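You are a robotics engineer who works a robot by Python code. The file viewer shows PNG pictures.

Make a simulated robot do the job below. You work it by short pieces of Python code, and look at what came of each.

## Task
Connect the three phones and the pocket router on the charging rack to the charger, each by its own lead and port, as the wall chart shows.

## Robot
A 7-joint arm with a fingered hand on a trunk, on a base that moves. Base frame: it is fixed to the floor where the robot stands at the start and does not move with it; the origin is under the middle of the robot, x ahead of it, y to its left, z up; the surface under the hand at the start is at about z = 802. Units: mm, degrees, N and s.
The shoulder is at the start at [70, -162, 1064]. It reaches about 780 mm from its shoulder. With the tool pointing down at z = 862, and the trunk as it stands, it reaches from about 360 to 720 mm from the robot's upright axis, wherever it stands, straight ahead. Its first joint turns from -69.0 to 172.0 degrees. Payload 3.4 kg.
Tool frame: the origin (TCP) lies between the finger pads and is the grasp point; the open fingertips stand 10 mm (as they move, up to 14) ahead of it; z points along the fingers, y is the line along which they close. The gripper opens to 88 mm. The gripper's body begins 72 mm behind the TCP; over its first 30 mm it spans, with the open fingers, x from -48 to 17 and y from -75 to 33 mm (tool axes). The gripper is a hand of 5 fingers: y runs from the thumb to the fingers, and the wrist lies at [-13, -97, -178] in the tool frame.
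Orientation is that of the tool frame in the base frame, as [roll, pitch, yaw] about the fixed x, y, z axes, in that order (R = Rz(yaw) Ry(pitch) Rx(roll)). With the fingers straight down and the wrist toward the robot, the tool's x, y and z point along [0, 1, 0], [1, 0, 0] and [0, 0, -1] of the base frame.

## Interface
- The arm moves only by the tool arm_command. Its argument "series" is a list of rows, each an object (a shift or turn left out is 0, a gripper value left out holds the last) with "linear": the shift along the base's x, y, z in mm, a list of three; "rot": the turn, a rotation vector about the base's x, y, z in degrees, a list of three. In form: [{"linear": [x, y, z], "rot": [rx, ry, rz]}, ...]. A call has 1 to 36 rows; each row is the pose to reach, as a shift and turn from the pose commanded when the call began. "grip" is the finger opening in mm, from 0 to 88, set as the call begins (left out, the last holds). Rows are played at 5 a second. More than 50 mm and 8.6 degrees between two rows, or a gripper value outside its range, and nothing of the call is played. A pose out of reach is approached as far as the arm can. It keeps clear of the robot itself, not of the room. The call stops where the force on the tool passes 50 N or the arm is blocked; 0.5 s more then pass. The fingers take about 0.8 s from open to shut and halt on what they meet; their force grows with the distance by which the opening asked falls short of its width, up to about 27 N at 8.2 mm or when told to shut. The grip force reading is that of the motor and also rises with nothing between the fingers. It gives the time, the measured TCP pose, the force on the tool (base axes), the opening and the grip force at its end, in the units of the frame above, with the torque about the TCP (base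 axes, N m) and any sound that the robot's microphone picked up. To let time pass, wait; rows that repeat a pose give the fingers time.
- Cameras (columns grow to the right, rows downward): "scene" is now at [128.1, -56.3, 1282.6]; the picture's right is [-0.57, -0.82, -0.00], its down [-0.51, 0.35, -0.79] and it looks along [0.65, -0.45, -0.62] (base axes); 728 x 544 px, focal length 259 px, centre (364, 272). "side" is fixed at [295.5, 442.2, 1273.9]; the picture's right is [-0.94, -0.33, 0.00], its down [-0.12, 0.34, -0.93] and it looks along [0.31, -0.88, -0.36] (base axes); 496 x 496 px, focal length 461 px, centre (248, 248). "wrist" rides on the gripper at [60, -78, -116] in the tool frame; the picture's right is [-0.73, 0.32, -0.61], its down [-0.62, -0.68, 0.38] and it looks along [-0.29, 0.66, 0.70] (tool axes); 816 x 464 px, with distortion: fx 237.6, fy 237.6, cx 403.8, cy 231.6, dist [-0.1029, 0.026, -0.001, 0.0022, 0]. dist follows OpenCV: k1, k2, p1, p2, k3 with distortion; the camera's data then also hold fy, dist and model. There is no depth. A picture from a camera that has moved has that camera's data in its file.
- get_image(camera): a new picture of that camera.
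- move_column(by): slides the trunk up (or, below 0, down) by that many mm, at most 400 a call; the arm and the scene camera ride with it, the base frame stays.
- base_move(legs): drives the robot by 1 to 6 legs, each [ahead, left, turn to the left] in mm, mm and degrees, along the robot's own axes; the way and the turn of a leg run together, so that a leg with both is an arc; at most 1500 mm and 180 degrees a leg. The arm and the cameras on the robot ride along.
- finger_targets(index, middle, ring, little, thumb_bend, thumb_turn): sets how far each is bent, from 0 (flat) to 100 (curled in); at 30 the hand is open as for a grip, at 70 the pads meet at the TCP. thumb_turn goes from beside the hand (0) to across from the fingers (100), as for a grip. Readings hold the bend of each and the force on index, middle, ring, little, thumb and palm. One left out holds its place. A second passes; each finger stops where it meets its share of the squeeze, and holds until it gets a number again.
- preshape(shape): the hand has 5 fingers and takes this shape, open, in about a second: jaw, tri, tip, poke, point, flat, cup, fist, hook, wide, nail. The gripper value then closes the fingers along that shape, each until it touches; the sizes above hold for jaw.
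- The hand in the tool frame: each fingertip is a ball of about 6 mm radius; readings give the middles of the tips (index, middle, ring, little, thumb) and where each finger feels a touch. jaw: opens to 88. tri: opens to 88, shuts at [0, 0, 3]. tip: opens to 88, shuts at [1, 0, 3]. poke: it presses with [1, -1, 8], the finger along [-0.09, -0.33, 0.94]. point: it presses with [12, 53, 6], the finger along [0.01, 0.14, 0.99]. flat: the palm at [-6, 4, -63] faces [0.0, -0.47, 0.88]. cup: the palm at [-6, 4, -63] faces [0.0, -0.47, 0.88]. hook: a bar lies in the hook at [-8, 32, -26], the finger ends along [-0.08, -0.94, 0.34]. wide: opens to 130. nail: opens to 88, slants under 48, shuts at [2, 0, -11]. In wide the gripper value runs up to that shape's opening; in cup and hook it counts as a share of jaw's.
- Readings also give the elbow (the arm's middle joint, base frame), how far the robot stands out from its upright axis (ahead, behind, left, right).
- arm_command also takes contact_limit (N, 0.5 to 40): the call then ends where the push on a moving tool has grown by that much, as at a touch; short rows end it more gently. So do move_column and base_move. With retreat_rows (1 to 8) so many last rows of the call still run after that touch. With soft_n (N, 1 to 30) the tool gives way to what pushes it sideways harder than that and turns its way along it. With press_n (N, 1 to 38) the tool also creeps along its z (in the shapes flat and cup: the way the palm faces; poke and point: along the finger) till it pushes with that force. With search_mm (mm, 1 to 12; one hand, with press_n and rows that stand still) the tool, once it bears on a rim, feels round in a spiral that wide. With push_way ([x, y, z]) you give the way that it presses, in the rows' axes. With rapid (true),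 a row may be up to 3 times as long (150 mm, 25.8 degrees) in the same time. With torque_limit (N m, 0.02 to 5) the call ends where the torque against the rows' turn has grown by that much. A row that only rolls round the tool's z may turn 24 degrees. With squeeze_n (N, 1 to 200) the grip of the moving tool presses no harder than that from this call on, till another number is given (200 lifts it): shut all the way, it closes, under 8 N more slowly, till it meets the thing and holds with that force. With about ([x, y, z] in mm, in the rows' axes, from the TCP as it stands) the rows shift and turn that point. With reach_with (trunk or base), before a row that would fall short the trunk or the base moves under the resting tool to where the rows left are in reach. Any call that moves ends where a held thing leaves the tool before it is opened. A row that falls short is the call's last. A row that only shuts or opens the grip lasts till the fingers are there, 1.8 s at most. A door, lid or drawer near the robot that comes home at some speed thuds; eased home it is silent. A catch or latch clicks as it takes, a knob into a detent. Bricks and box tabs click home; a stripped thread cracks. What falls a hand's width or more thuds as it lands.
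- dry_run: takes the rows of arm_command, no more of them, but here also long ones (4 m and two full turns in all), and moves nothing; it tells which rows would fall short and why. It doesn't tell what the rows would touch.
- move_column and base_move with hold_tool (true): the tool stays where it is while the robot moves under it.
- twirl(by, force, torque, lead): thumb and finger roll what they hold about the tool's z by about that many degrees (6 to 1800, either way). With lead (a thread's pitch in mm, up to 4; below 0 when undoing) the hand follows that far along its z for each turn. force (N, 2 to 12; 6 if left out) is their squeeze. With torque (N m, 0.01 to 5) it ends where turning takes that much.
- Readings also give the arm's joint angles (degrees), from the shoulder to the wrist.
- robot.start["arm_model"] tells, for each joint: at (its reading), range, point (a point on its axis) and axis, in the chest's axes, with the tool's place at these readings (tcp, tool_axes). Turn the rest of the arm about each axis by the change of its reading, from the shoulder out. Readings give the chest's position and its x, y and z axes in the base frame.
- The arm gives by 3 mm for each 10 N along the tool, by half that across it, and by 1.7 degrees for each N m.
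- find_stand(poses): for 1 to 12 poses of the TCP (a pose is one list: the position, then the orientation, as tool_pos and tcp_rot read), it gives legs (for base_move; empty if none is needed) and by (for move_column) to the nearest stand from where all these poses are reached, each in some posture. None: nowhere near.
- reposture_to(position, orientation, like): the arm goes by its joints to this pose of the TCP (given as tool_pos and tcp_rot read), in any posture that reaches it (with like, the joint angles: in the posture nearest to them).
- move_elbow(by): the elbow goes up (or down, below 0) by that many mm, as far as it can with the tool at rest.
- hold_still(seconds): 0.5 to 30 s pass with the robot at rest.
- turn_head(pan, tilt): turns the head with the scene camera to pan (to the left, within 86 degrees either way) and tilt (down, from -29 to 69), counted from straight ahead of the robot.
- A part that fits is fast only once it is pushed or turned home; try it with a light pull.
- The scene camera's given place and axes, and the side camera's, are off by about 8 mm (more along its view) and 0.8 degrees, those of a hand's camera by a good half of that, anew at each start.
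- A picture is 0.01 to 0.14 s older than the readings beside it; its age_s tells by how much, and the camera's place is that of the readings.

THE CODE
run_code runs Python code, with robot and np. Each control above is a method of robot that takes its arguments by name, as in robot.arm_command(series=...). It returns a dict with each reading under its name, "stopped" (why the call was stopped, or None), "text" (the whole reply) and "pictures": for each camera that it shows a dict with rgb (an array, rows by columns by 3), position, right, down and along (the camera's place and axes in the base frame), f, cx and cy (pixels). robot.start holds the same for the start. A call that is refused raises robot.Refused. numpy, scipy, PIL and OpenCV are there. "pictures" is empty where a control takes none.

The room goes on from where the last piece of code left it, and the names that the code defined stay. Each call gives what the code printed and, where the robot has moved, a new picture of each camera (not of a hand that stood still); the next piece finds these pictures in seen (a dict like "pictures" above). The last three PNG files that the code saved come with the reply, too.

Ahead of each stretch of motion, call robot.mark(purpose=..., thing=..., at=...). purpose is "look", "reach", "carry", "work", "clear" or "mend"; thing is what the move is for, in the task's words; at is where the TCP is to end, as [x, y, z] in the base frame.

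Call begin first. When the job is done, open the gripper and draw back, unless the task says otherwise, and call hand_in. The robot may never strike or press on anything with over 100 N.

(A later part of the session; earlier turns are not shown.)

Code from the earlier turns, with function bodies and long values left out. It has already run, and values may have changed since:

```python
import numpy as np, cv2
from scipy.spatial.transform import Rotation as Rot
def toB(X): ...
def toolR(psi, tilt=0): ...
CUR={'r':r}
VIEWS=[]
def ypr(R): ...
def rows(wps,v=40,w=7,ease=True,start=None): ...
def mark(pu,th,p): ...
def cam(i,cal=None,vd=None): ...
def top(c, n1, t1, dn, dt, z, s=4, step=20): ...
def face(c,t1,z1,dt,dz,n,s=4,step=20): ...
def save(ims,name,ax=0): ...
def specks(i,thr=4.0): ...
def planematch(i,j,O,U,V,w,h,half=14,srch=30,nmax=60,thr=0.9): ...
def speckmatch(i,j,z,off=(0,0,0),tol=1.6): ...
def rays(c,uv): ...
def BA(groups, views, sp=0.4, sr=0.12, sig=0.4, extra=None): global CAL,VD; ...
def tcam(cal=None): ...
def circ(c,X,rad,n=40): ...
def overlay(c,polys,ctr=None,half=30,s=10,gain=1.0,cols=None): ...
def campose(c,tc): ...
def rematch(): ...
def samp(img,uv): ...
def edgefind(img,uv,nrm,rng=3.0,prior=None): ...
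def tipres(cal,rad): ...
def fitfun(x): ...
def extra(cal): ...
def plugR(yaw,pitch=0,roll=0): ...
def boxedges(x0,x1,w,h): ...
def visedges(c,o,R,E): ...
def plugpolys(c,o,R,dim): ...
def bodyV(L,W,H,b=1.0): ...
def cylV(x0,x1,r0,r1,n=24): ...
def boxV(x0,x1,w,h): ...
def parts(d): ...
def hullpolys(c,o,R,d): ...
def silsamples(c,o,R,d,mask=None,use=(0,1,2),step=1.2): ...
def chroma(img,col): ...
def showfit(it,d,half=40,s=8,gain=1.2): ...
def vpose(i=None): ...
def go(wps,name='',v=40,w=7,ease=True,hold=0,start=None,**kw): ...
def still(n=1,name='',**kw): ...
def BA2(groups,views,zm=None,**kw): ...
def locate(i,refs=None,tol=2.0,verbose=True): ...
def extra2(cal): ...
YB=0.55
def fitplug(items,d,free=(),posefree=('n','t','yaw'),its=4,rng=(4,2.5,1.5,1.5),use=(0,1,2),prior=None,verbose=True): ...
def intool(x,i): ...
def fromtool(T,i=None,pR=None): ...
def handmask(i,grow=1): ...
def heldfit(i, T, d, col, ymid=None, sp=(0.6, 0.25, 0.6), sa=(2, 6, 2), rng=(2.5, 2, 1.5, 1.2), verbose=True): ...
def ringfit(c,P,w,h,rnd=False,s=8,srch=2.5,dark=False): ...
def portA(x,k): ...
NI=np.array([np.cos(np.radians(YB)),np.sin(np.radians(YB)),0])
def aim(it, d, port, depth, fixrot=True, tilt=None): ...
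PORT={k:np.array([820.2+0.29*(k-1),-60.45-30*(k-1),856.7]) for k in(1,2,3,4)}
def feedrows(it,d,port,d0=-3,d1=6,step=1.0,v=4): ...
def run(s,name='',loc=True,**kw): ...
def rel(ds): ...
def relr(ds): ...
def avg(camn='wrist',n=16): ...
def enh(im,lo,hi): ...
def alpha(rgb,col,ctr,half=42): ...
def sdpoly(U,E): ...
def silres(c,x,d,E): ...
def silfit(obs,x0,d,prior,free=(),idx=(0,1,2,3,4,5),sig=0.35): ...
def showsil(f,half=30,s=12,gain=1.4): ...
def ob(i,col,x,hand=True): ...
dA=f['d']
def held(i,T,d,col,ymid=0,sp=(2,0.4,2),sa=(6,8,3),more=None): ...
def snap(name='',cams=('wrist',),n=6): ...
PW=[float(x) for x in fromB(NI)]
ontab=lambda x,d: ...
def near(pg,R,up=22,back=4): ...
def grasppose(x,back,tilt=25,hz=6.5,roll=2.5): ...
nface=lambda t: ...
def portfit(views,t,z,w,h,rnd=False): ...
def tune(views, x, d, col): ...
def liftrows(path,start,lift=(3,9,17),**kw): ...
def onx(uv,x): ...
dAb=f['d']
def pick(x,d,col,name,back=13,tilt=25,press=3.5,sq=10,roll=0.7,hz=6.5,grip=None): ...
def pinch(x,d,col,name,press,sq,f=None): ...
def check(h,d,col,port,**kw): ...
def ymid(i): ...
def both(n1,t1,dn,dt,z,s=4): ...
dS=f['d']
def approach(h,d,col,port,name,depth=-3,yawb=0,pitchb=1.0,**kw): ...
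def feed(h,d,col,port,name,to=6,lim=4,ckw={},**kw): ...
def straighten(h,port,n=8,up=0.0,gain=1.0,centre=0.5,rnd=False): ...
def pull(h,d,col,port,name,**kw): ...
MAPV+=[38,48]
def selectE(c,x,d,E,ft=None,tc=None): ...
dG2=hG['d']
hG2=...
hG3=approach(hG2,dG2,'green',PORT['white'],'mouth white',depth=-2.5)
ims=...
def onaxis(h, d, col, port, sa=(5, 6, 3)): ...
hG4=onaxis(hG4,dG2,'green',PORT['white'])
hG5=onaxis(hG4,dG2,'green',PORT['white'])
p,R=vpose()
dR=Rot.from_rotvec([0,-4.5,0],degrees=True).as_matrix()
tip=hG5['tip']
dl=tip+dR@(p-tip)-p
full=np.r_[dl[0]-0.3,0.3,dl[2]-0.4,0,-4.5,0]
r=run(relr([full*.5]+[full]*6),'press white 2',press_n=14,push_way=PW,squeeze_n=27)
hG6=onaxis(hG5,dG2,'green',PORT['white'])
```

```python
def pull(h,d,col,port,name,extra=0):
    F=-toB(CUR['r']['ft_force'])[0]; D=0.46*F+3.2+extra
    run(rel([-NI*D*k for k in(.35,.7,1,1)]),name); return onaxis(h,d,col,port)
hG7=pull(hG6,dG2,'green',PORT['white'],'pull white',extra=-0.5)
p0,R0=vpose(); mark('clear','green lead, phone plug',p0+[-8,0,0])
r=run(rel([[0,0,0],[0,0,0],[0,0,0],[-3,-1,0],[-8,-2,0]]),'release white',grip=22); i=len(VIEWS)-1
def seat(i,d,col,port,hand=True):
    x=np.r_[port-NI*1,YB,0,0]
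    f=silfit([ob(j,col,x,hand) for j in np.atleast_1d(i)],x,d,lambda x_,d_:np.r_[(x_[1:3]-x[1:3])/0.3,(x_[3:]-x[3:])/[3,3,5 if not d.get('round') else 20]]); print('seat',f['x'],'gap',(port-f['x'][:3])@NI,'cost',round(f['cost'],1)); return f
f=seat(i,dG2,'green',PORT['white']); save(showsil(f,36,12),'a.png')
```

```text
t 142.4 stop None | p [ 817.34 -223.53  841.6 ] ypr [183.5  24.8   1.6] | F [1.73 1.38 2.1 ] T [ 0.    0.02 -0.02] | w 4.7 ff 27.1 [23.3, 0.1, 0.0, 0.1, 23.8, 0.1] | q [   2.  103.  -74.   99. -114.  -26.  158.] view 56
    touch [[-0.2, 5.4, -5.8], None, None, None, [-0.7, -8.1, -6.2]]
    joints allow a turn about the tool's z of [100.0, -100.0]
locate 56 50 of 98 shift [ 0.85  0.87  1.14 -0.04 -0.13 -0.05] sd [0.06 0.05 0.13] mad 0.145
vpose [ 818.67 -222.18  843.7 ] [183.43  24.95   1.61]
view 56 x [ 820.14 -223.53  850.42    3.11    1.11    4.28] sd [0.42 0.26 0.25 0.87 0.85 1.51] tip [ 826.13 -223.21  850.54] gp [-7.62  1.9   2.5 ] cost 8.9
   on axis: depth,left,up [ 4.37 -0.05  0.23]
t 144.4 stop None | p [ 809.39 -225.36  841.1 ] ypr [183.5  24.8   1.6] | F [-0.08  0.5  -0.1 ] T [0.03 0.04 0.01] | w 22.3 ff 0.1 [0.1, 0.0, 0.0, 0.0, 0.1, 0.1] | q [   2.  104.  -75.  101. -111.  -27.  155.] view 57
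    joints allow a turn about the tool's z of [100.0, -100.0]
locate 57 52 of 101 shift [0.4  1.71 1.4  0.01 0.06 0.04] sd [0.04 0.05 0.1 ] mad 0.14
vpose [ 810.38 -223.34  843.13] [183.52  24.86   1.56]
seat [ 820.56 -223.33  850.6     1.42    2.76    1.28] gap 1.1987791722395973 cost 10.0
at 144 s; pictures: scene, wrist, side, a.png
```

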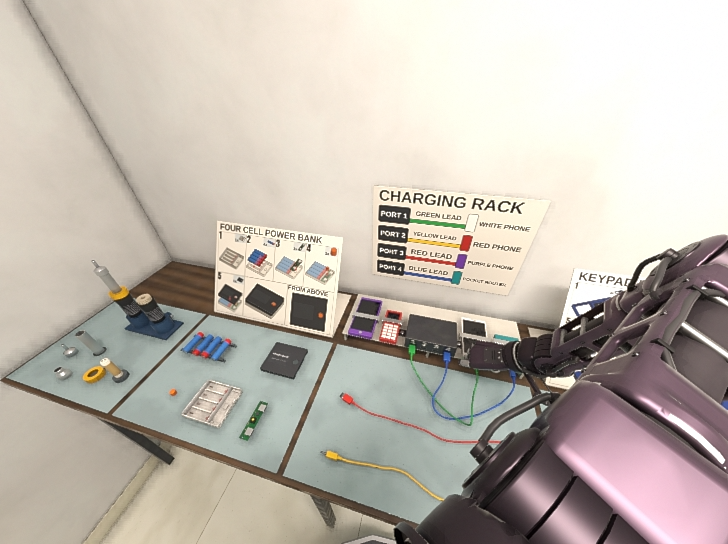

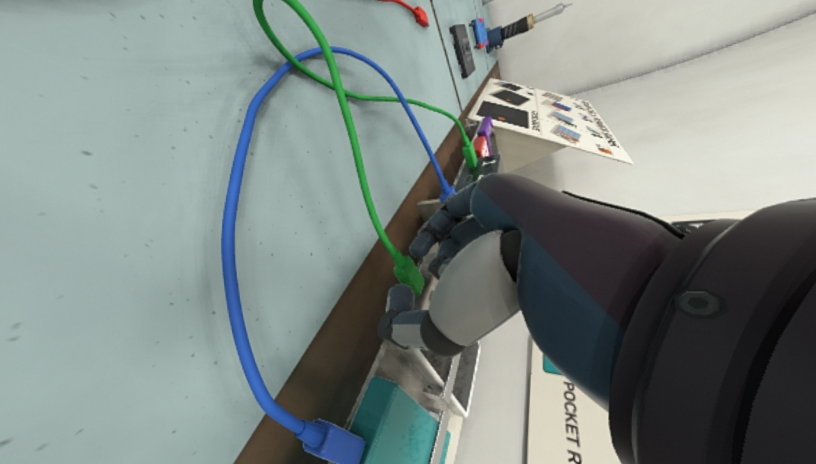

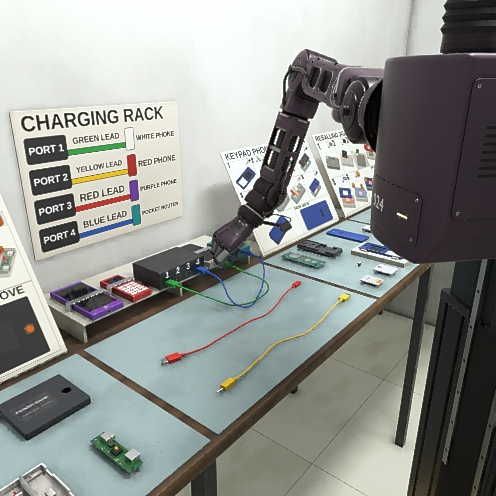

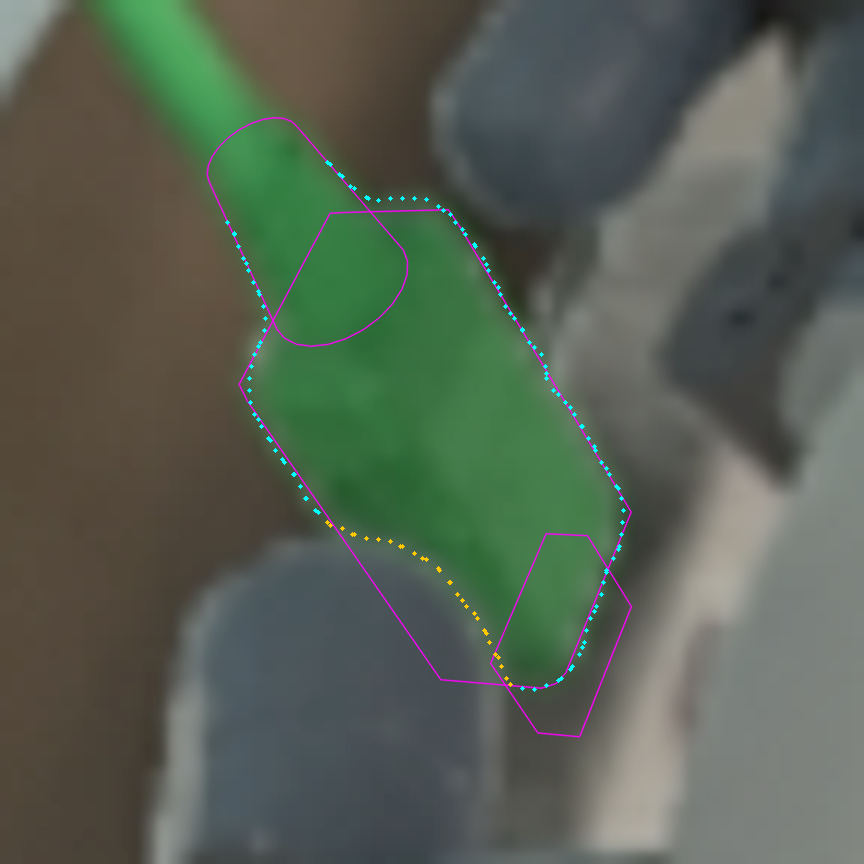

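```python
ims=[]
f=seat((29,30,31,34),dA,'green',PORT[1],False); ims+=showsil(f,20,10)[:1]
f=seat((35,),dAb,'blue',PORT[4],False); ims+=showsil(f,20,10)[:1]
f=seat((34,),dAb,'blue',PORT[4],True); ims+=showsil(f,20,10)[:1]
f=seat((47,),dS,'blue',PORT['router'],False); ims+=showsil(f,20,10)[:1]
save(ims,'a.png',1)
c=cam(57); save([top(c,840,-280,60,50,z,10,5) for z in(851.5,856.5)],'b.png',1)
x=np.array([663,-326,807.8,-88,0,0.])
f=silfit([ob(j,'red',x,False) for j in(47,38)],x,dR,ontab,idx=(0,1,2,3)); xRS=f['x']; print(xRS,f['cost'])
save([top(cam(j),690,-295,50,50,807.8+1.3,10,5) for j in(38,47)],'c.png',1)
```

```text
seat [820.57 -60.95 857.01  -1.61   2.94   0.64] gap -0.3681872257081104 cost 176.8
seat [ 821.45 -150.43  857.05   -0.26    0.57   -1.63] gap -0.3775259030902489 cost 7.2
seat [ 820.1  -150.14  857.13    0.72    1.42    0.32] gap 0.9634575455733636 cost 10.5
seat [ 821.03 -307.02  851.77    0.14    1.89   -5.73] gap 1.530906620380189 cost 9.1
Traceback (most recent call last):
  File "code73", line 10, in <module>
    f=silfit([ob(j,'red',x,False) for j in(47,38)],x,dR,ontab,idx=(0,1,2,3)); xRS=f['x']; print(xRS,f['cost'])
  File "code36", line 41, in silfit
    idx=list(idx); x0=np.array(x0,float); d=dict(d)
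                                            ~~~~^^^
ValueError: dictionary update sequence element #0 has length 3; 2 is required
at 144 s; pictures: a.png, b.png
```

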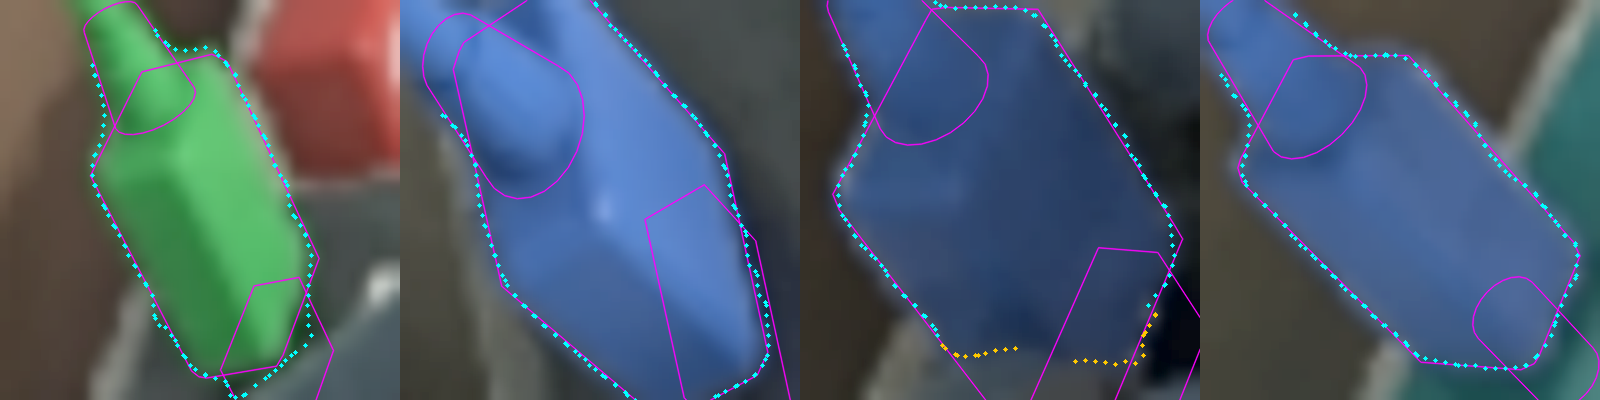

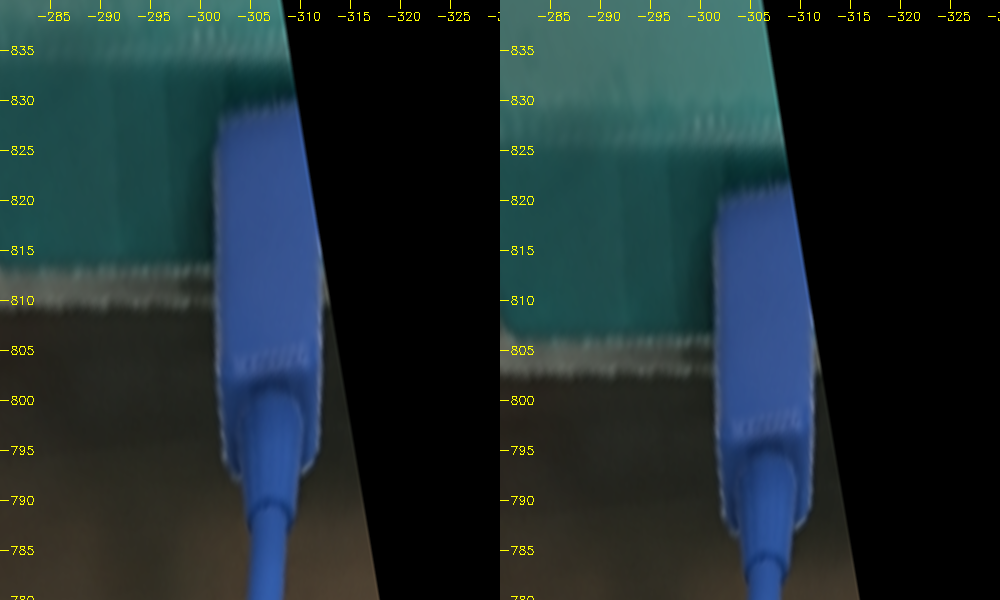

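```python
dRS=dict(L=23.28,W=11.77,H=7.79,b=1.0,rl=9,r0=2.14,r1=3.6,l=6.0,w=8.2,h=2.5)
x=np.array([663,-326,807.8,-88,0,0.])
f=silfit([ob(j,'red',x,False) for j in(47,38)],x,dRS,ontab,idx=(0,1,2,3)); xRS=f['x']; print(xRS,f['cost'])
save([top(cam(j),690,-295,50,50,807.8+1.3,10,5) for j in(38,47)],'c.png',1)
save(both(850,-60,300,300,808,2.5),'a.png',1)
p0,R0=vpose(); pg,Rg=grasppose(xRS,15,tilt=20,roll=1,hz=6.3)
path=[(p0+[-6,0,22],R0),([740,-262,868],toolR(150,-22)),([680,-305,838],toolR(105,-20)),(near(pg,Rg,17,3),Rg)]
print(robot.dry_run(series=rows(path+[(pg-[0,0,3],Rg),(pg+[0,0,20],Rg),([690,-230,865],toolR(130,-20)),([730,-100,880],toolR(165,-20))],start=(p0,R0)))['text'])
```

```text
[ 663.71 -322.74  807.74  -86.25    0.      0.  ] 154.45732873459977
every row is in reach
fingertips at the last pose, as now bent (base frame): [[655.0, -328.0, 888.0], [642.0, -344.0, 919.0], [650.0, -352.0, 929.0], [655.0, -357.0, 938.0], [635.0, -357.0, 889.0]]
at 144 s; pictures: scene, wrist, side, c.png, a.png
```

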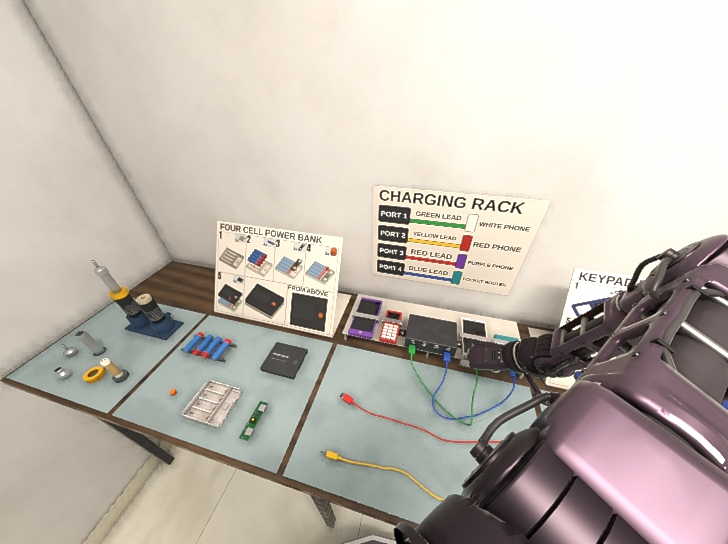

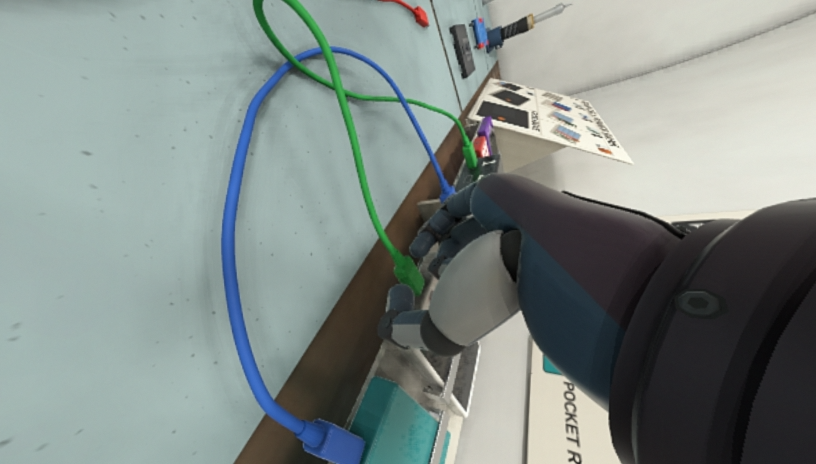

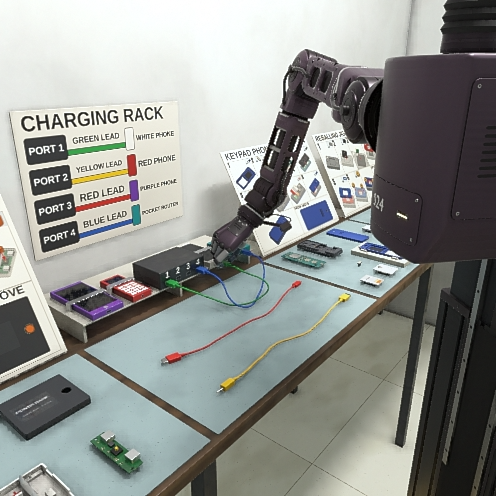

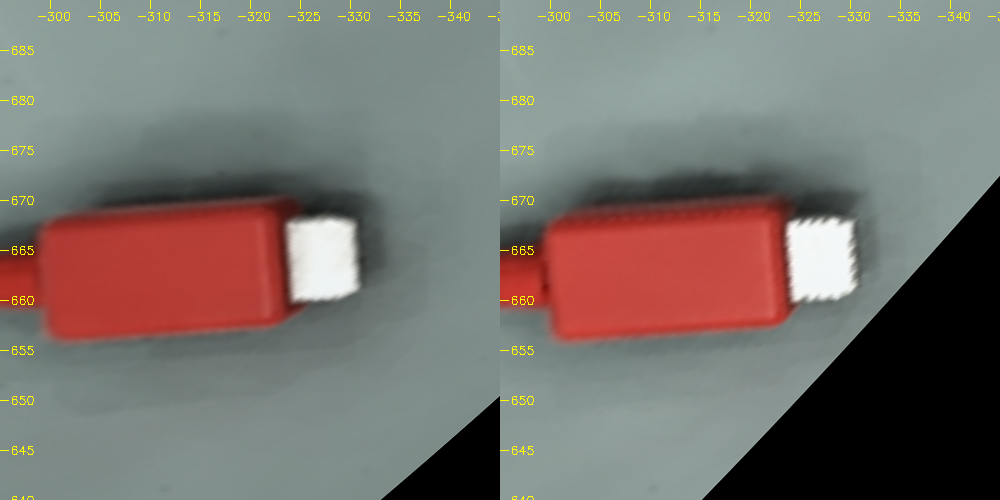

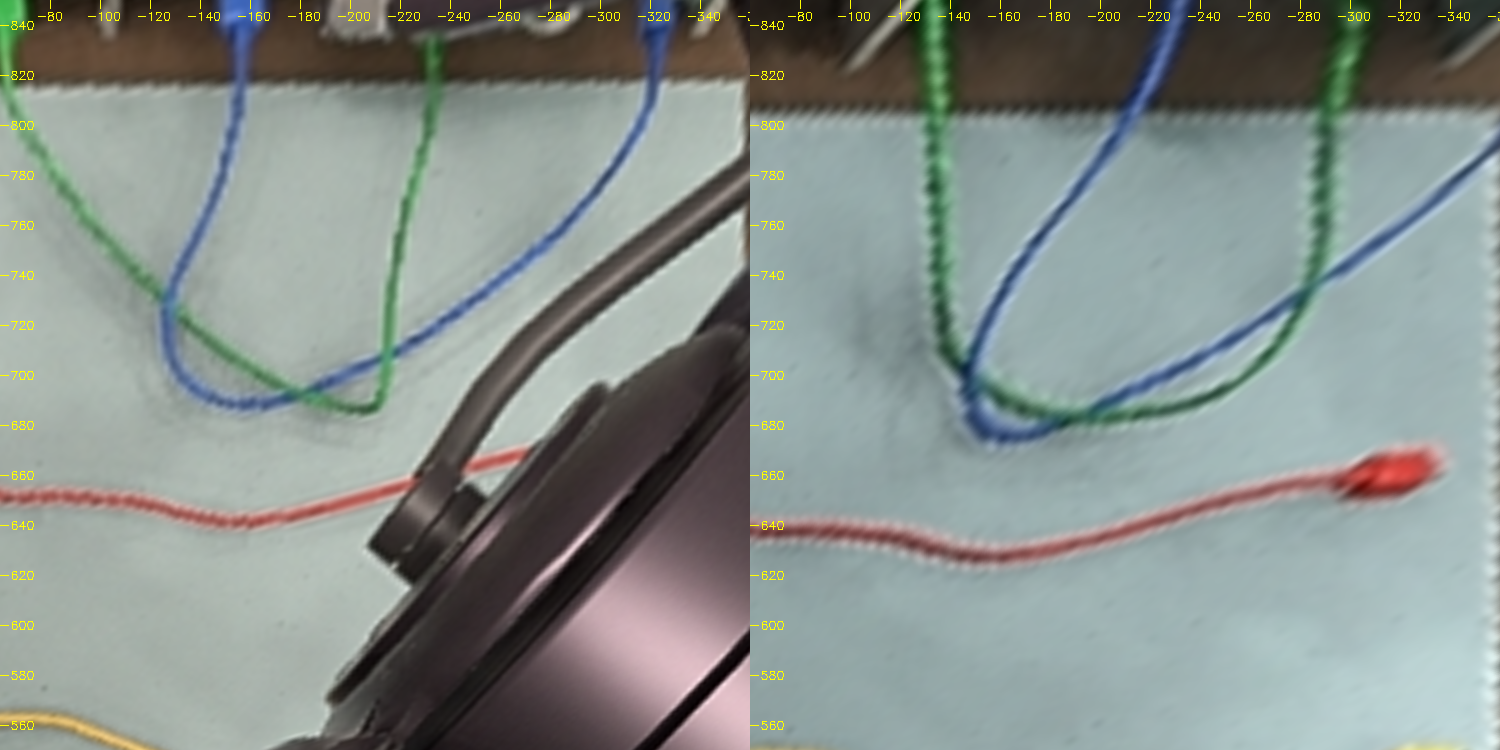

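```python
dRS['l']=6.8; dG2['l']=6.8
mark('reach','red lead, phone plug',pg)
r=run(rows(path,v=35,w=7,start=(p0,R0)),'pre redS',grip=21); i=len(VIEWS)-1
f=silfit([ob(i,'red',xRS)],xRS,dRS,ontab,idx=(0,1,2,3)); print(f['x'],f['cost'],r['fingertips'],toB(r['elbow'])); xRS=f['x']
if f['cost']<25: hR=pick(xRS,dRS,'red','redS',back=15,tilt=20,press=3,sq=6,roll=1,hz=6.3)
else: save(showsil(f,40,10),'a.png')
```

```text
t 148.0 stop None | p [ 661.63 -312.35  816.5 ] ypr [93.5 20.4 -0.7] | F [ 0.5  -0.78 -0.7 ] T [-0.01 -0.    0.  ] | w 22.3 ff 0.0 [0.0, 0.1, 0.1, 0.0, 0.0, 0.0] | q [  10.   94. -100.  133.  -13.  -80.  136.] view 58
    joints allow a turn about the tool's z of [0.0, -80.0]
locate 58 30 of 89 shift [-0.1   0.99  0.48  0.05  0.09 -0.03] sd [0.06 0.03 0.13] mad 0.165
vpose [ 661.85 -311.03  817.47] [93.37 20.33 -0.71]
[ 663.96 -323.72  807.8   -86.09    0.      0.  ] 1.7226269345605796 [[2.4, 16.5, -10.9], [-7.3, -3.0, -39.7], [-21.3, -5.6, -46.0], [-30.8, -7.1, -52.0], [1.8, -17.5, -11.3]] [ 666.43 -361.79 1208.  ]
t 149.9 stop stopped in row 7: the force on the tool changed by as much as was asked; the commanded pose now lies on the row's line, as far along as the tool got | p [ 662.6  -314.44  800.5 ] ypr [93.7 19.5 -1.2] | F [ 0.13 -0.06  3.  ] T [ 0.03 -0.03  0.01] | w 21.6 ff 0.0 [1.4, 0.0, 0.1, 0.0, 1.6, 0.1] | q [   9.   91. -100.  130.  -15.  -79.  138.] view 59
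    touch [[5.2, 13.8, -3.8], None, None, None, [6.3, -14.1, -5.1]]
    joints allow a turn about the tool's z of [0.0, -80.0]
    stopped in row 7 the force on the tool changed by as much as was asked; the commanded pose now lies on the row's line, as far along as the tool got
locate 59 29 of 77 shift [ 0.32  0.46  0.14  0.08 -0.   -0.  ] sd [0.05 0.03 0.1 ] mad 0.1325
vpose [ 662.61 -313.53  800.58] [93.85 19.57 -1.05]
[[1.7, 16.9, -10.2], [-7.3, -3.0, -39.7], [-21.3, -5.6, -46.0], [-30.8, -7.1, -52.0], [1.0, -16.5, -10.9]]
plug [ 664.01 -323.92  807.81  -86.49    0.      0.  ] gp [-15.83  -1.     2.53]
t 150.7 stop None | p [ 663.18 -314.55  801.  ] ypr [93.7 19.5 -1.2] | F [0.91 0.44 3.2 ] T [ 0.04 -0.03  0.02] | w 10.7 ff 4.9 [3.4, 0.0, 0.1, 0.0, 1.8, 0.0] | q [   9.   91. -100.  130.  -15.  -79.  138.] view 60
    touch [[3.9, 5.9, -6.4], None, None, None, [3.4, -8.2, -8.7]]
    joints allow a turn about the tool's z of [0.0, -80.0]
locate 60 26 of 80 shift [ 0.2   0.45  0.25  0.06 -0.   -0.01] sd [0.06 0.03 0.1 ] mad 0.1525
vpose [ 663.03 -313.68  801.22] [93.81 19.6  -1.09]
view 60 x [ 662.79 -323.39  808.39  -84.55    0.05   -2.  ] sd [0.35 0.37 0.29 0.77 0.71 1.46] tip [ 663.44 -330.16  808.4 ] gp [-15.03   1.01   2.64] cost 5.4
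[[2.8, 10.1, -9.8], [-7.3, -3.0, -39.7], [-21.3, -5.6, -46.0], [-30.8, -7.1, -52.0], [2.2, -13.1, -10.7]]
at 151 s; pictures: scene, wrist, side, a.png
```

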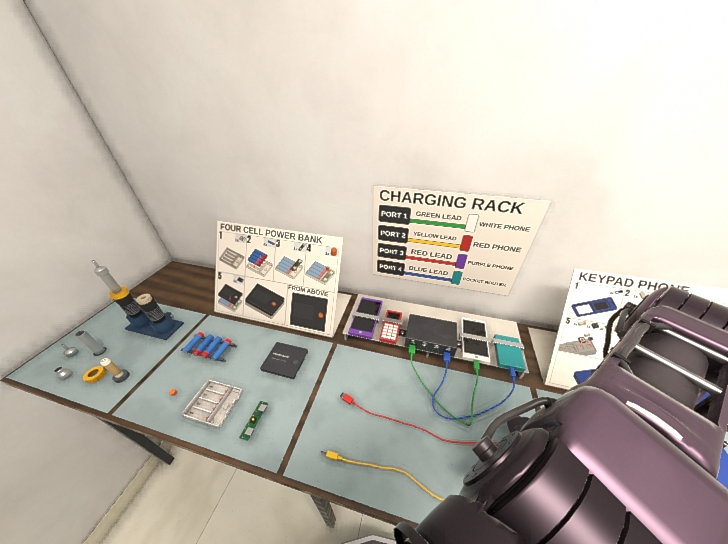

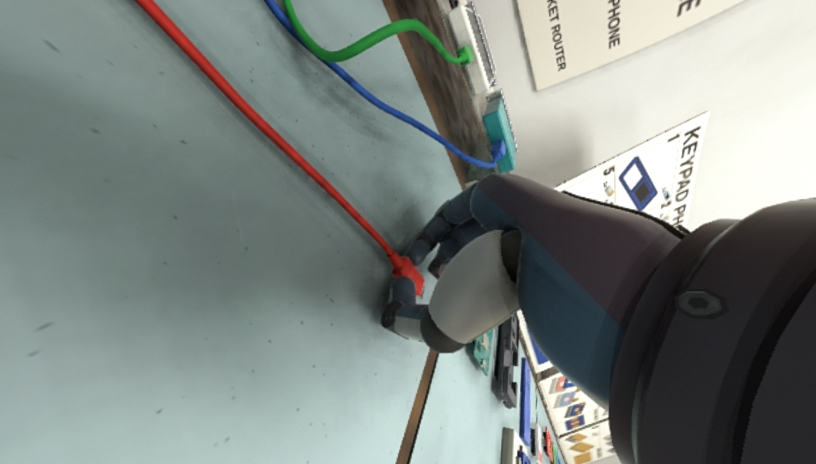

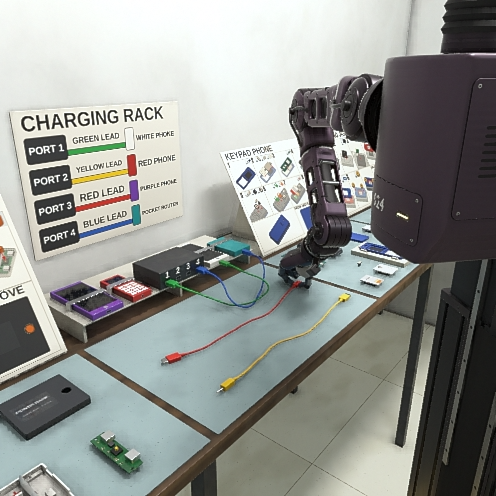

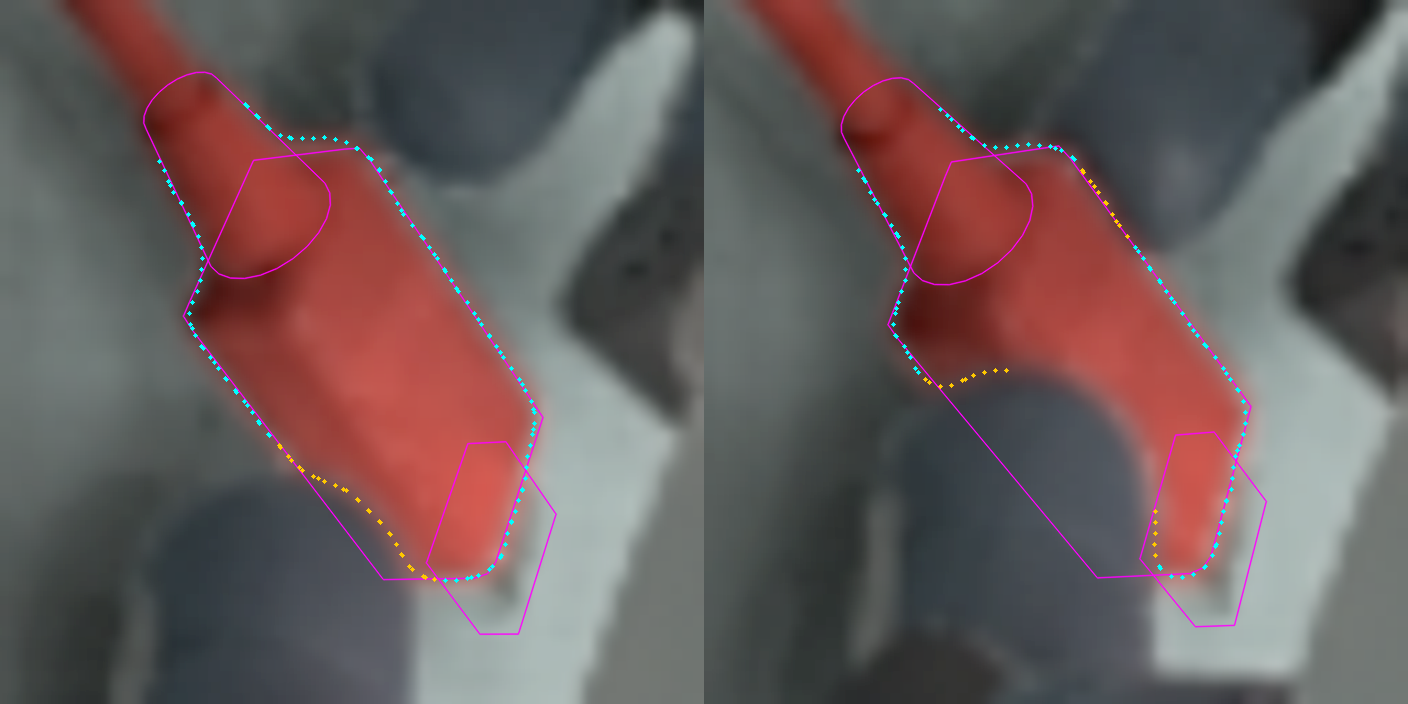

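```python
dRS['l']=6.5; MAPV+=[51,58]
hR=tune((59,60),hR['x']*[1,1,0,1,0,0]+[0,0,807.8,0,0,0],dRS,'red'); dR2=hR['d']
p0,R0=vpose(); pa_,Ra=aim(hR,dR2,PORT['purple'],-10); print(pa_,ypr(Ra),PORT['purple'])
for mid in[[([675,-275,850],toolR(112,-20)),([700,-160,885],toolR(155,-20)),([735,0,870],toolR(175,-20))],[([685,-285,850],toolR(120,-20)),([715,-190,885],toolR(160,-20)),([740,0,870],toolR(178,-20))]]:
    path=mid+[(pa_+[-14,-8,6],Ra),(pa_+[0,0,1],Ra)]
    s=robot.dry_run(series=rows([(p0+[0,0,19],R0)]+path+[aim(hR,dR2,PORT['purple'],7)],start=(p0,R0)))['text']; print(s)
    if s.startswith('every row'): break
if s.startswith('every row'):
    mark('carry','red lead to the purple phone',aim(hR,dR2,PORT['purple'],6)[0])
    r=run(liftrows(path,(p0,R0),lift=(4,11,19),v=32,w=6.5),'pre purple')
    hR2=check(hR,dR2,'red',PORT['purple']); save(showsil(hR2,36,12),'a.png')
```

```text
59 [ 664.03 -323.98  807.8   -86.48    0.      0.  ] {'L': 23.6, 'W': 11.93, 'H': 7.75, 'r0': 2.21, 'r1': 3.55} 7.2
60 [ 663.48 -324.22  807.8   -84.37    0.      0.  ] {'L': 23.65, 'W': 11.89, 'H': 7.75, 'r0': 2.2, 'r1': 3.5} 5.5
gp [-15.92   0.55   3.18]
[791.77  85.71 843.65] [178.73  19.6   -1.09] [818.8   85.38 850.23]
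every row is in reach
fingertips at the last pose, as now bent (base frame): [[787.0, -186.0, 850.0], [781.0, -199.0, 881.0], [791.0, -206.0, 892.0], [797.0, -209.0, 901.0], [779.0, -208.0, 851.0]]
t 156.6 stop None | p [792.35  83.43 841.6 ] ypr [178.6  19.7  -1.3] | F [-0.09 -0.35  0.2 ] T [-0.01  0.05  0.  ] | w 7.4 ff 3.3 [3.2, 0.1, 0.0, 0.0, 3.3, 0.0] | q [ 31.  65. -56. 105.  40. -37.   4.] view 61
    touch [[2.1, 4.9, -10.1], None, None, None, [2.0, -8.0, -11.1]]
    joints allow a turn about the tool's z of [120.0, -210.0]
locate 61 48 of 95 shift [-0.01 -0.29  1.3  -0.07 -0.04  0.03] sd [0.05 0.05 0.09] mad 0.1075
vpose [792.94  84.01 843.34] [178.73  19.77  -1.17]
view 61 x [803.27  82.67 851.11   1.49   4.85   0.44] sd [0.44 0.35 0.31 0.78 0.81 1.47] tip [809.75  82.84 851.66] gp [-15.49   1.67   3.28] cost 8.7
   depth,left,up [-9.08 -2.45  1.43] tips [3.1, 8.8, -10.0] [2.3, -13.4, -12.4]
at 157 s; pictures: scene, wrist, side, a.png
```

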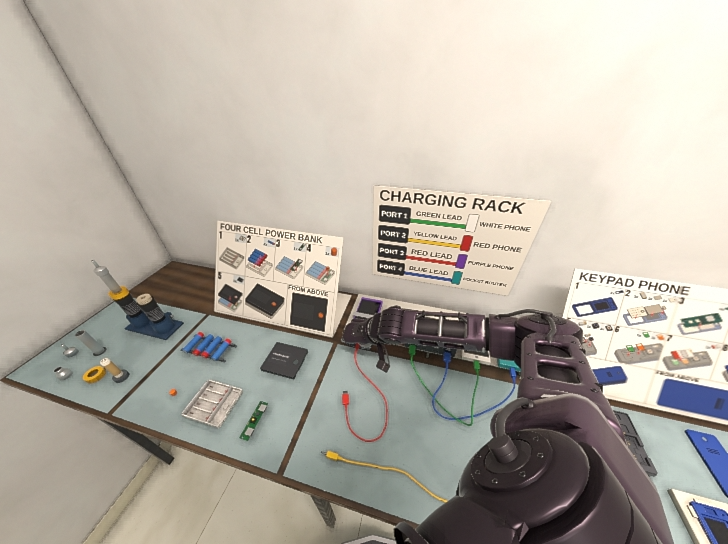

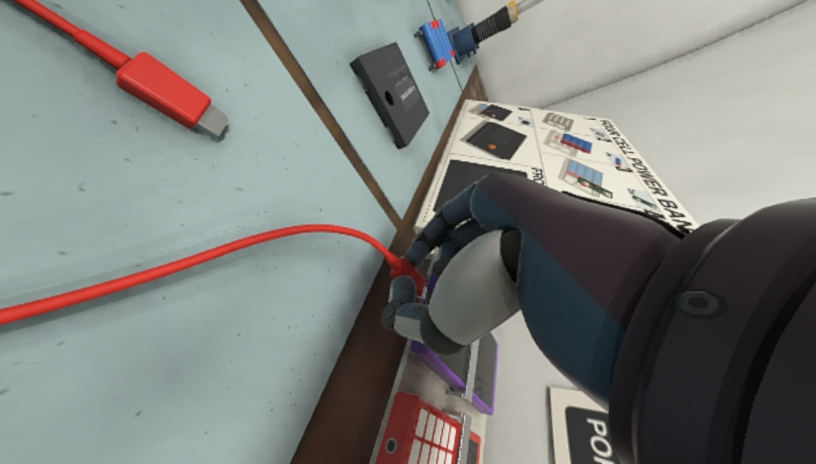

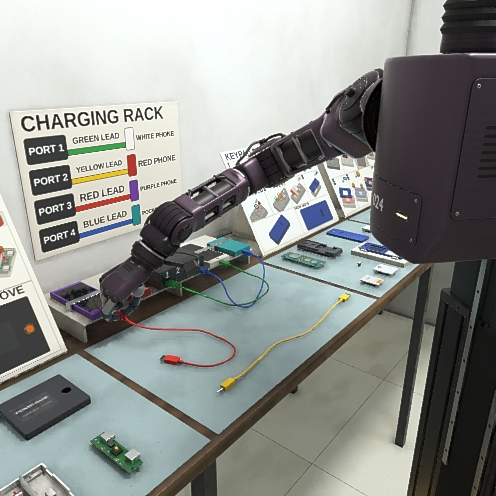

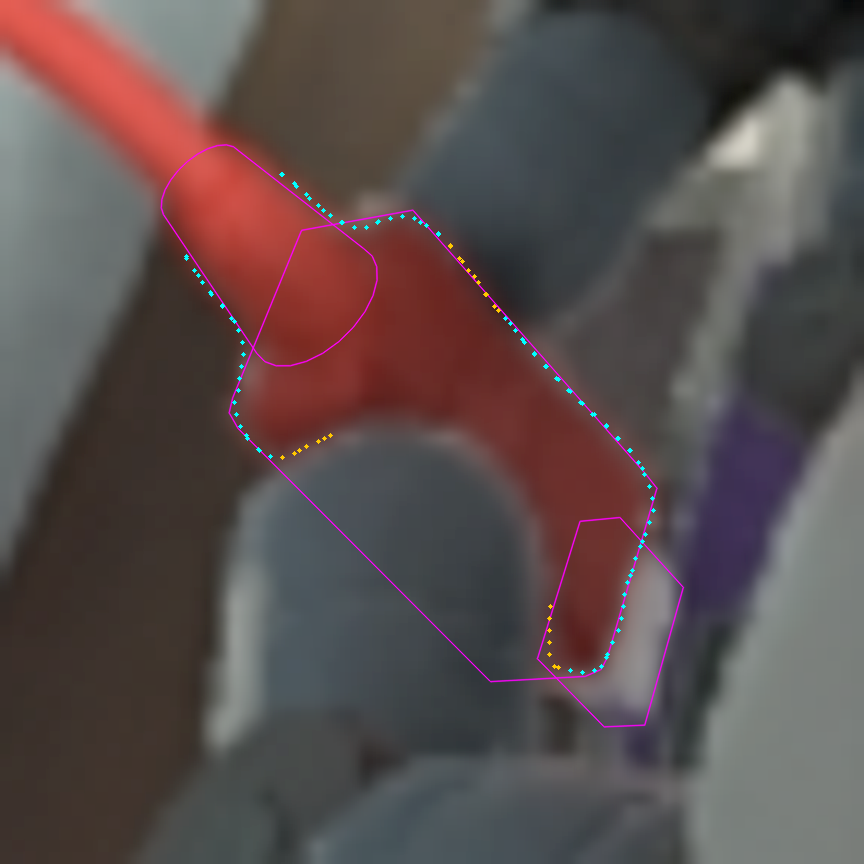

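```python
import inspect
mark('work','red lead: small plug into the purple phone',PORT['purple']+[-16,0,-7])
hR3=approach(hR2,dR2,'red',PORT['purple'],'mouth purple',depth=-2.5)
save(showsil(hR3,40,10),'a.png',1)
```

```text
t 157.7 stop None | p [796.36  87.34 842.4 ] ypr [177.8  16.   -0.5] | F [-0.26  0.44 -0.6 ] T [ 0.01 -0.01  0.01] | w 7.4 ff 3.1 [3.1, 0.0, 0.0, 0.1, 3.2, 0.0] | q [ 34.  64. -57. 101.  48. -37.  -0.] view 62
    touch [[2.3, 5.3, -9.7], None, None, None, [1.7, -8.0, -11.9]]
    joints allow a turn about the tool's z of [70.0, -190.0]
locate 62 51 of 102 shift [ 1.01 -0.06  0.45 -0.03  0.03  0.04] sd [0.05 0.05 0.1 ] mad 0.1225
vpose [798.44  86.99 842.78] [177.84  16.09  -0.6 ]
view 62 x [808.94  85.52 850.08   0.88   1.37  -0.83] sd [0.43 0.33 0.34 0.74 0.8  1.44] tip [815.43  85.62 850.24] gp [-15.18   1.72   3.15] cost 7.5
   depth,left,up [-3.37  0.28  0.01] tips [3.1, 8.8, -10.0] [2.3, -13.4, -12.4]
at 158 s; pictures: scene, wrist, side, a.png
```

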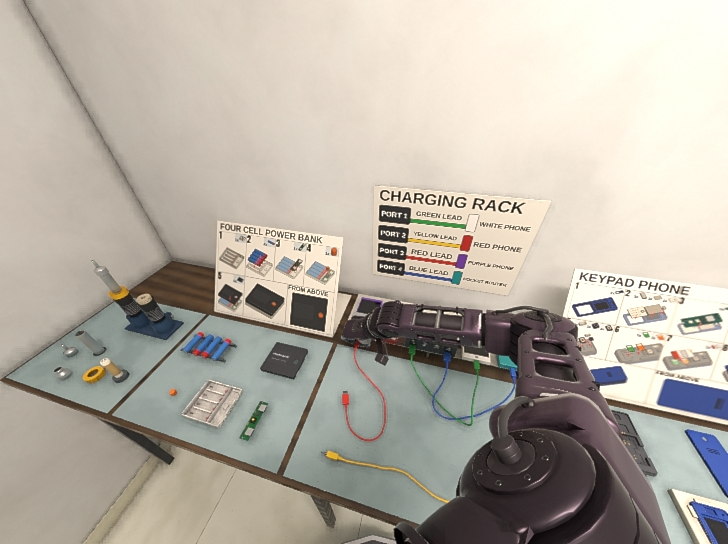

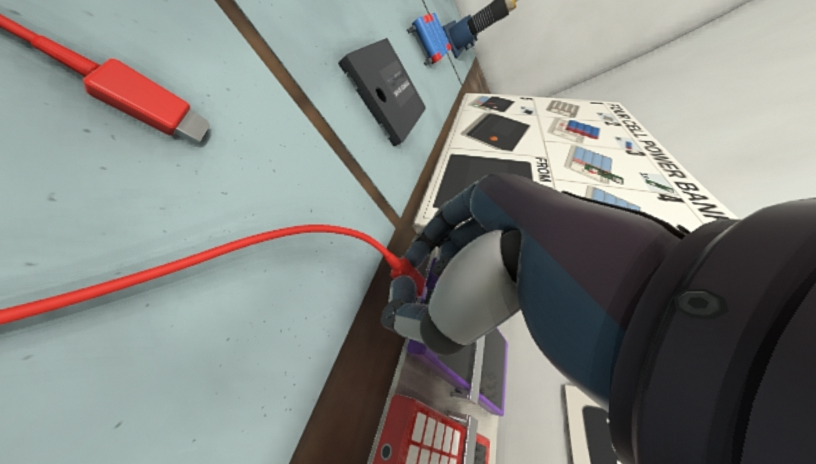

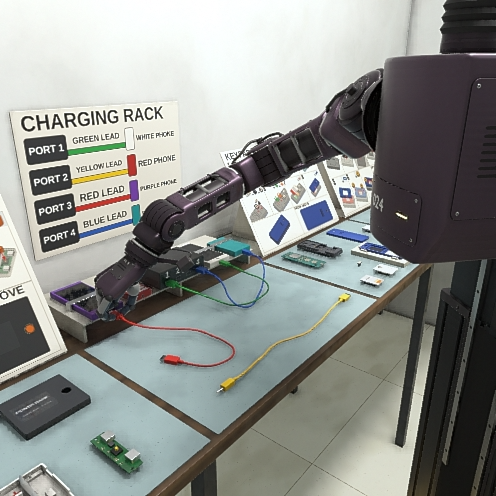

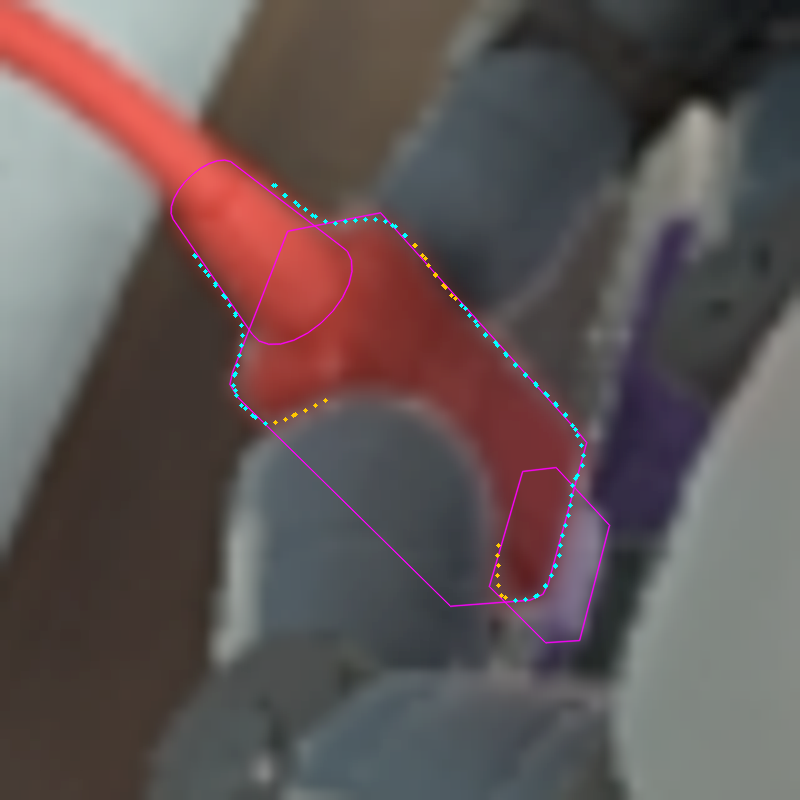

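```python
hR3b=dict(hR3); hR3b['e']=hR3['e']+np.array([0.4,0.3,-0.35])
hR4=feed(hR3b,dR2,'red',PORT['purple'],'feed purple',to=6,lim=4.5,squeeze_n=8)
hR4o=onaxis(hR4,dR2,'red',PORT['purple'])
save(showsil(hR4,40,10),'a.png',1)
```

```text
t 160.0 stop stopped in row 9: the force on the tool changed by as much as was asked; the commanded pose now lies on the row's line, as far along as the tool got | p [803.25  86.23 842.6 ] ypr [177.7  16.1  -0.8] | F [-1.71  1.19  0.3 ] T [-0.02 -0.02  0.01] | w 8.0 ff 8.4 [8.2, 0.0, 0.0, 0.0, 7.3, 0.0] | q [ 34.  64. -58. 100.  50. -37.  -2.] view 63
    touch [[0.2, 4.3, -8.3], None, None, None, [2.1, -8.3, -10.0]]
    joints allow a turn about the tool's z of [70.0, -180.0]
    stopped in row 9 the force on the tool changed by as much as was asked; the commanded pose now lies on the row's line, as far along as the tool got
locate 63 48 of 89 shift [ 0.25  0.18  1.73 -0.02 -0.02  0.02] sd [0.05 0.05 0.1 ] mad 0.1
vpose [804.12  87.05 843.67] [177.85  16.13  -0.66]
view 63 x [812.81  84.84 850.83  -0.59  -1.34   1.16] sd [0.42 0.34 0.34 0.8  0.79 1.48] tip [819.31  84.77 850.68] gp [-13.57   2.18   2.55] cost 8.8
   depth,left,up [ 0.5  -0.61  0.45] tips [2.8, 7.7, -11.1] [2.3, -12.8, -12.0]
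view 63 x [813.07  85.15 850.53  -0.05  -1.71   1.93] sd [0.41 0.26 0.26 0.86 0.93 1.46] tip [819.57  85.14 850.34] gp [-13.83   2.04   2.73] cost 8.1
   on axis: depth,left,up [ 0.77 -0.24  0.12]
at 160 s; pictures: scene, wrist, side, a.png
```

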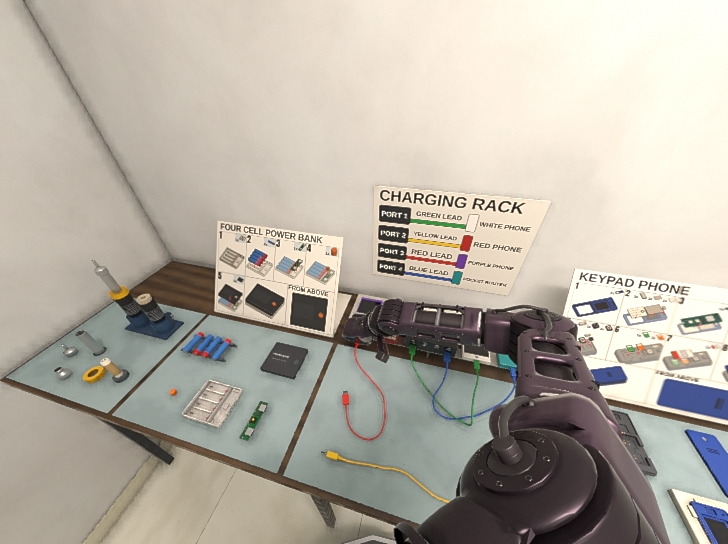

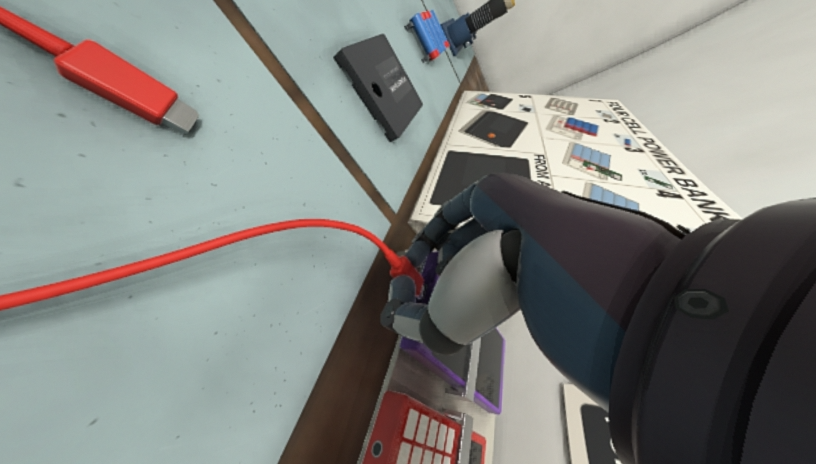

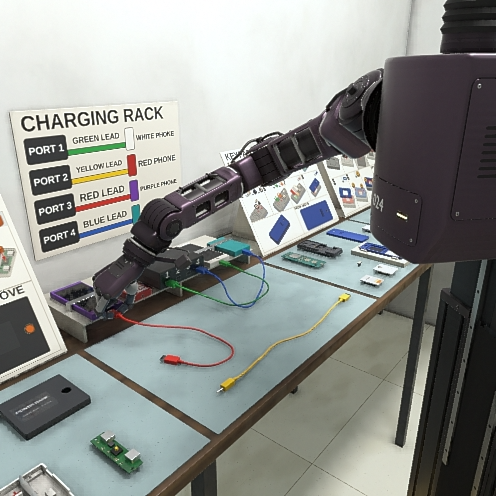

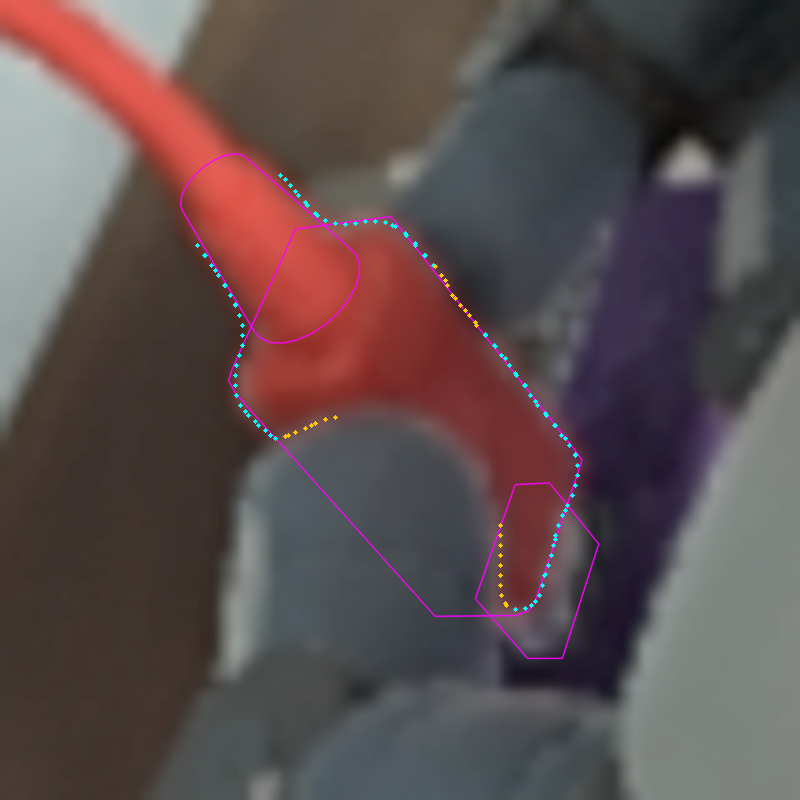

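```python
r=run(straighten(hR4o,PORT['purple'],n=8),'press purple',press_n=14,push_way=PW,squeeze_n=27)
print(r['text'][-600:])
hR5=onaxis(hR4o,dR2,'red',PORT['purple'])
save(showsil(hR5,40,10),'a.png',1)
```

```text
shift [ 0.   -0.16 -0.55] turn [-0.96 -1.71  0.61]
t 162.2 stop None | p [809.25  87.88 841.6 ] ypr [178.8  17.4  -0. ] | F [-12.86   1.7    0.1 ] T [-0.   -0.08 -0.01] | w 6.1 ff 27.4 [25.0, 0.1, 0.0, 0.0, 24.5, 0.0] | q [ 36.  64. -58.  98.  50. -37.  -4.] view 64
    mean force [-8.93, 6.14, 0.46]
    touch [[3.3, 4.4, -8.1], None, None, None, [4.2, -6.5, -7.9]]
    joints allow a turn about the tool's z of [70.0, -180.0]
locate 64 46 of 75 shift [ 0.2   0.4   0.68 -0.01 -0.01  0.06] sd [0.05 0.05 0.1 ] mad 0.105
vpose [809.38  88.41 843.91] [178.77  17.44  -0.04]
ips: [[2.8, 7.7, -11.1], [-7.8, -1.7, -49.7], [-20.7, -3.7, -55.0], [-30.8, -4.2, -59.1], [4.8, -11.0, -12.5]]
touch: [[3.3, 4.4, -8.1], -, -, -, [4.2, -6.5, -7.9]]
joint angles: [35.5, 63.7, -58.0, 98.5, 50.1, -36.8, -4.2]
elbow: [573.3, -475.3, 1094.1]
joints allow a turn about the tool's z of: [70.0, -180.0]
trunk travel left (down, up): [-701.0, 239.0]
robot x, y, heading: [209.4, -191.1, 29.9]
stands out: [534.0, 261.0, 261.0, 499.0]
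chest position: [209.3, -192.3, 1213.4]
chest axes: [[0.8664, 0.4994, 0.0009], [-0.4994, 0.8664, 0.0], [-0.0008, -0.0005, 1.0]]
head pan, tilt: [-34.6, 37.9]
view 64 x [815.64  86.13 850.88  -6.15   0.12   5.58] sd [0.43 0.27 0.27 1.   1.02 1.54] tip [822.1   85.43 850.89] gp [-11.45   1.45   2.89] cost 15.9
   on axis: depth,left,up [3.3  0.02 0.67]
at 162 s; pictures: scene, wrist, side, a.png
```

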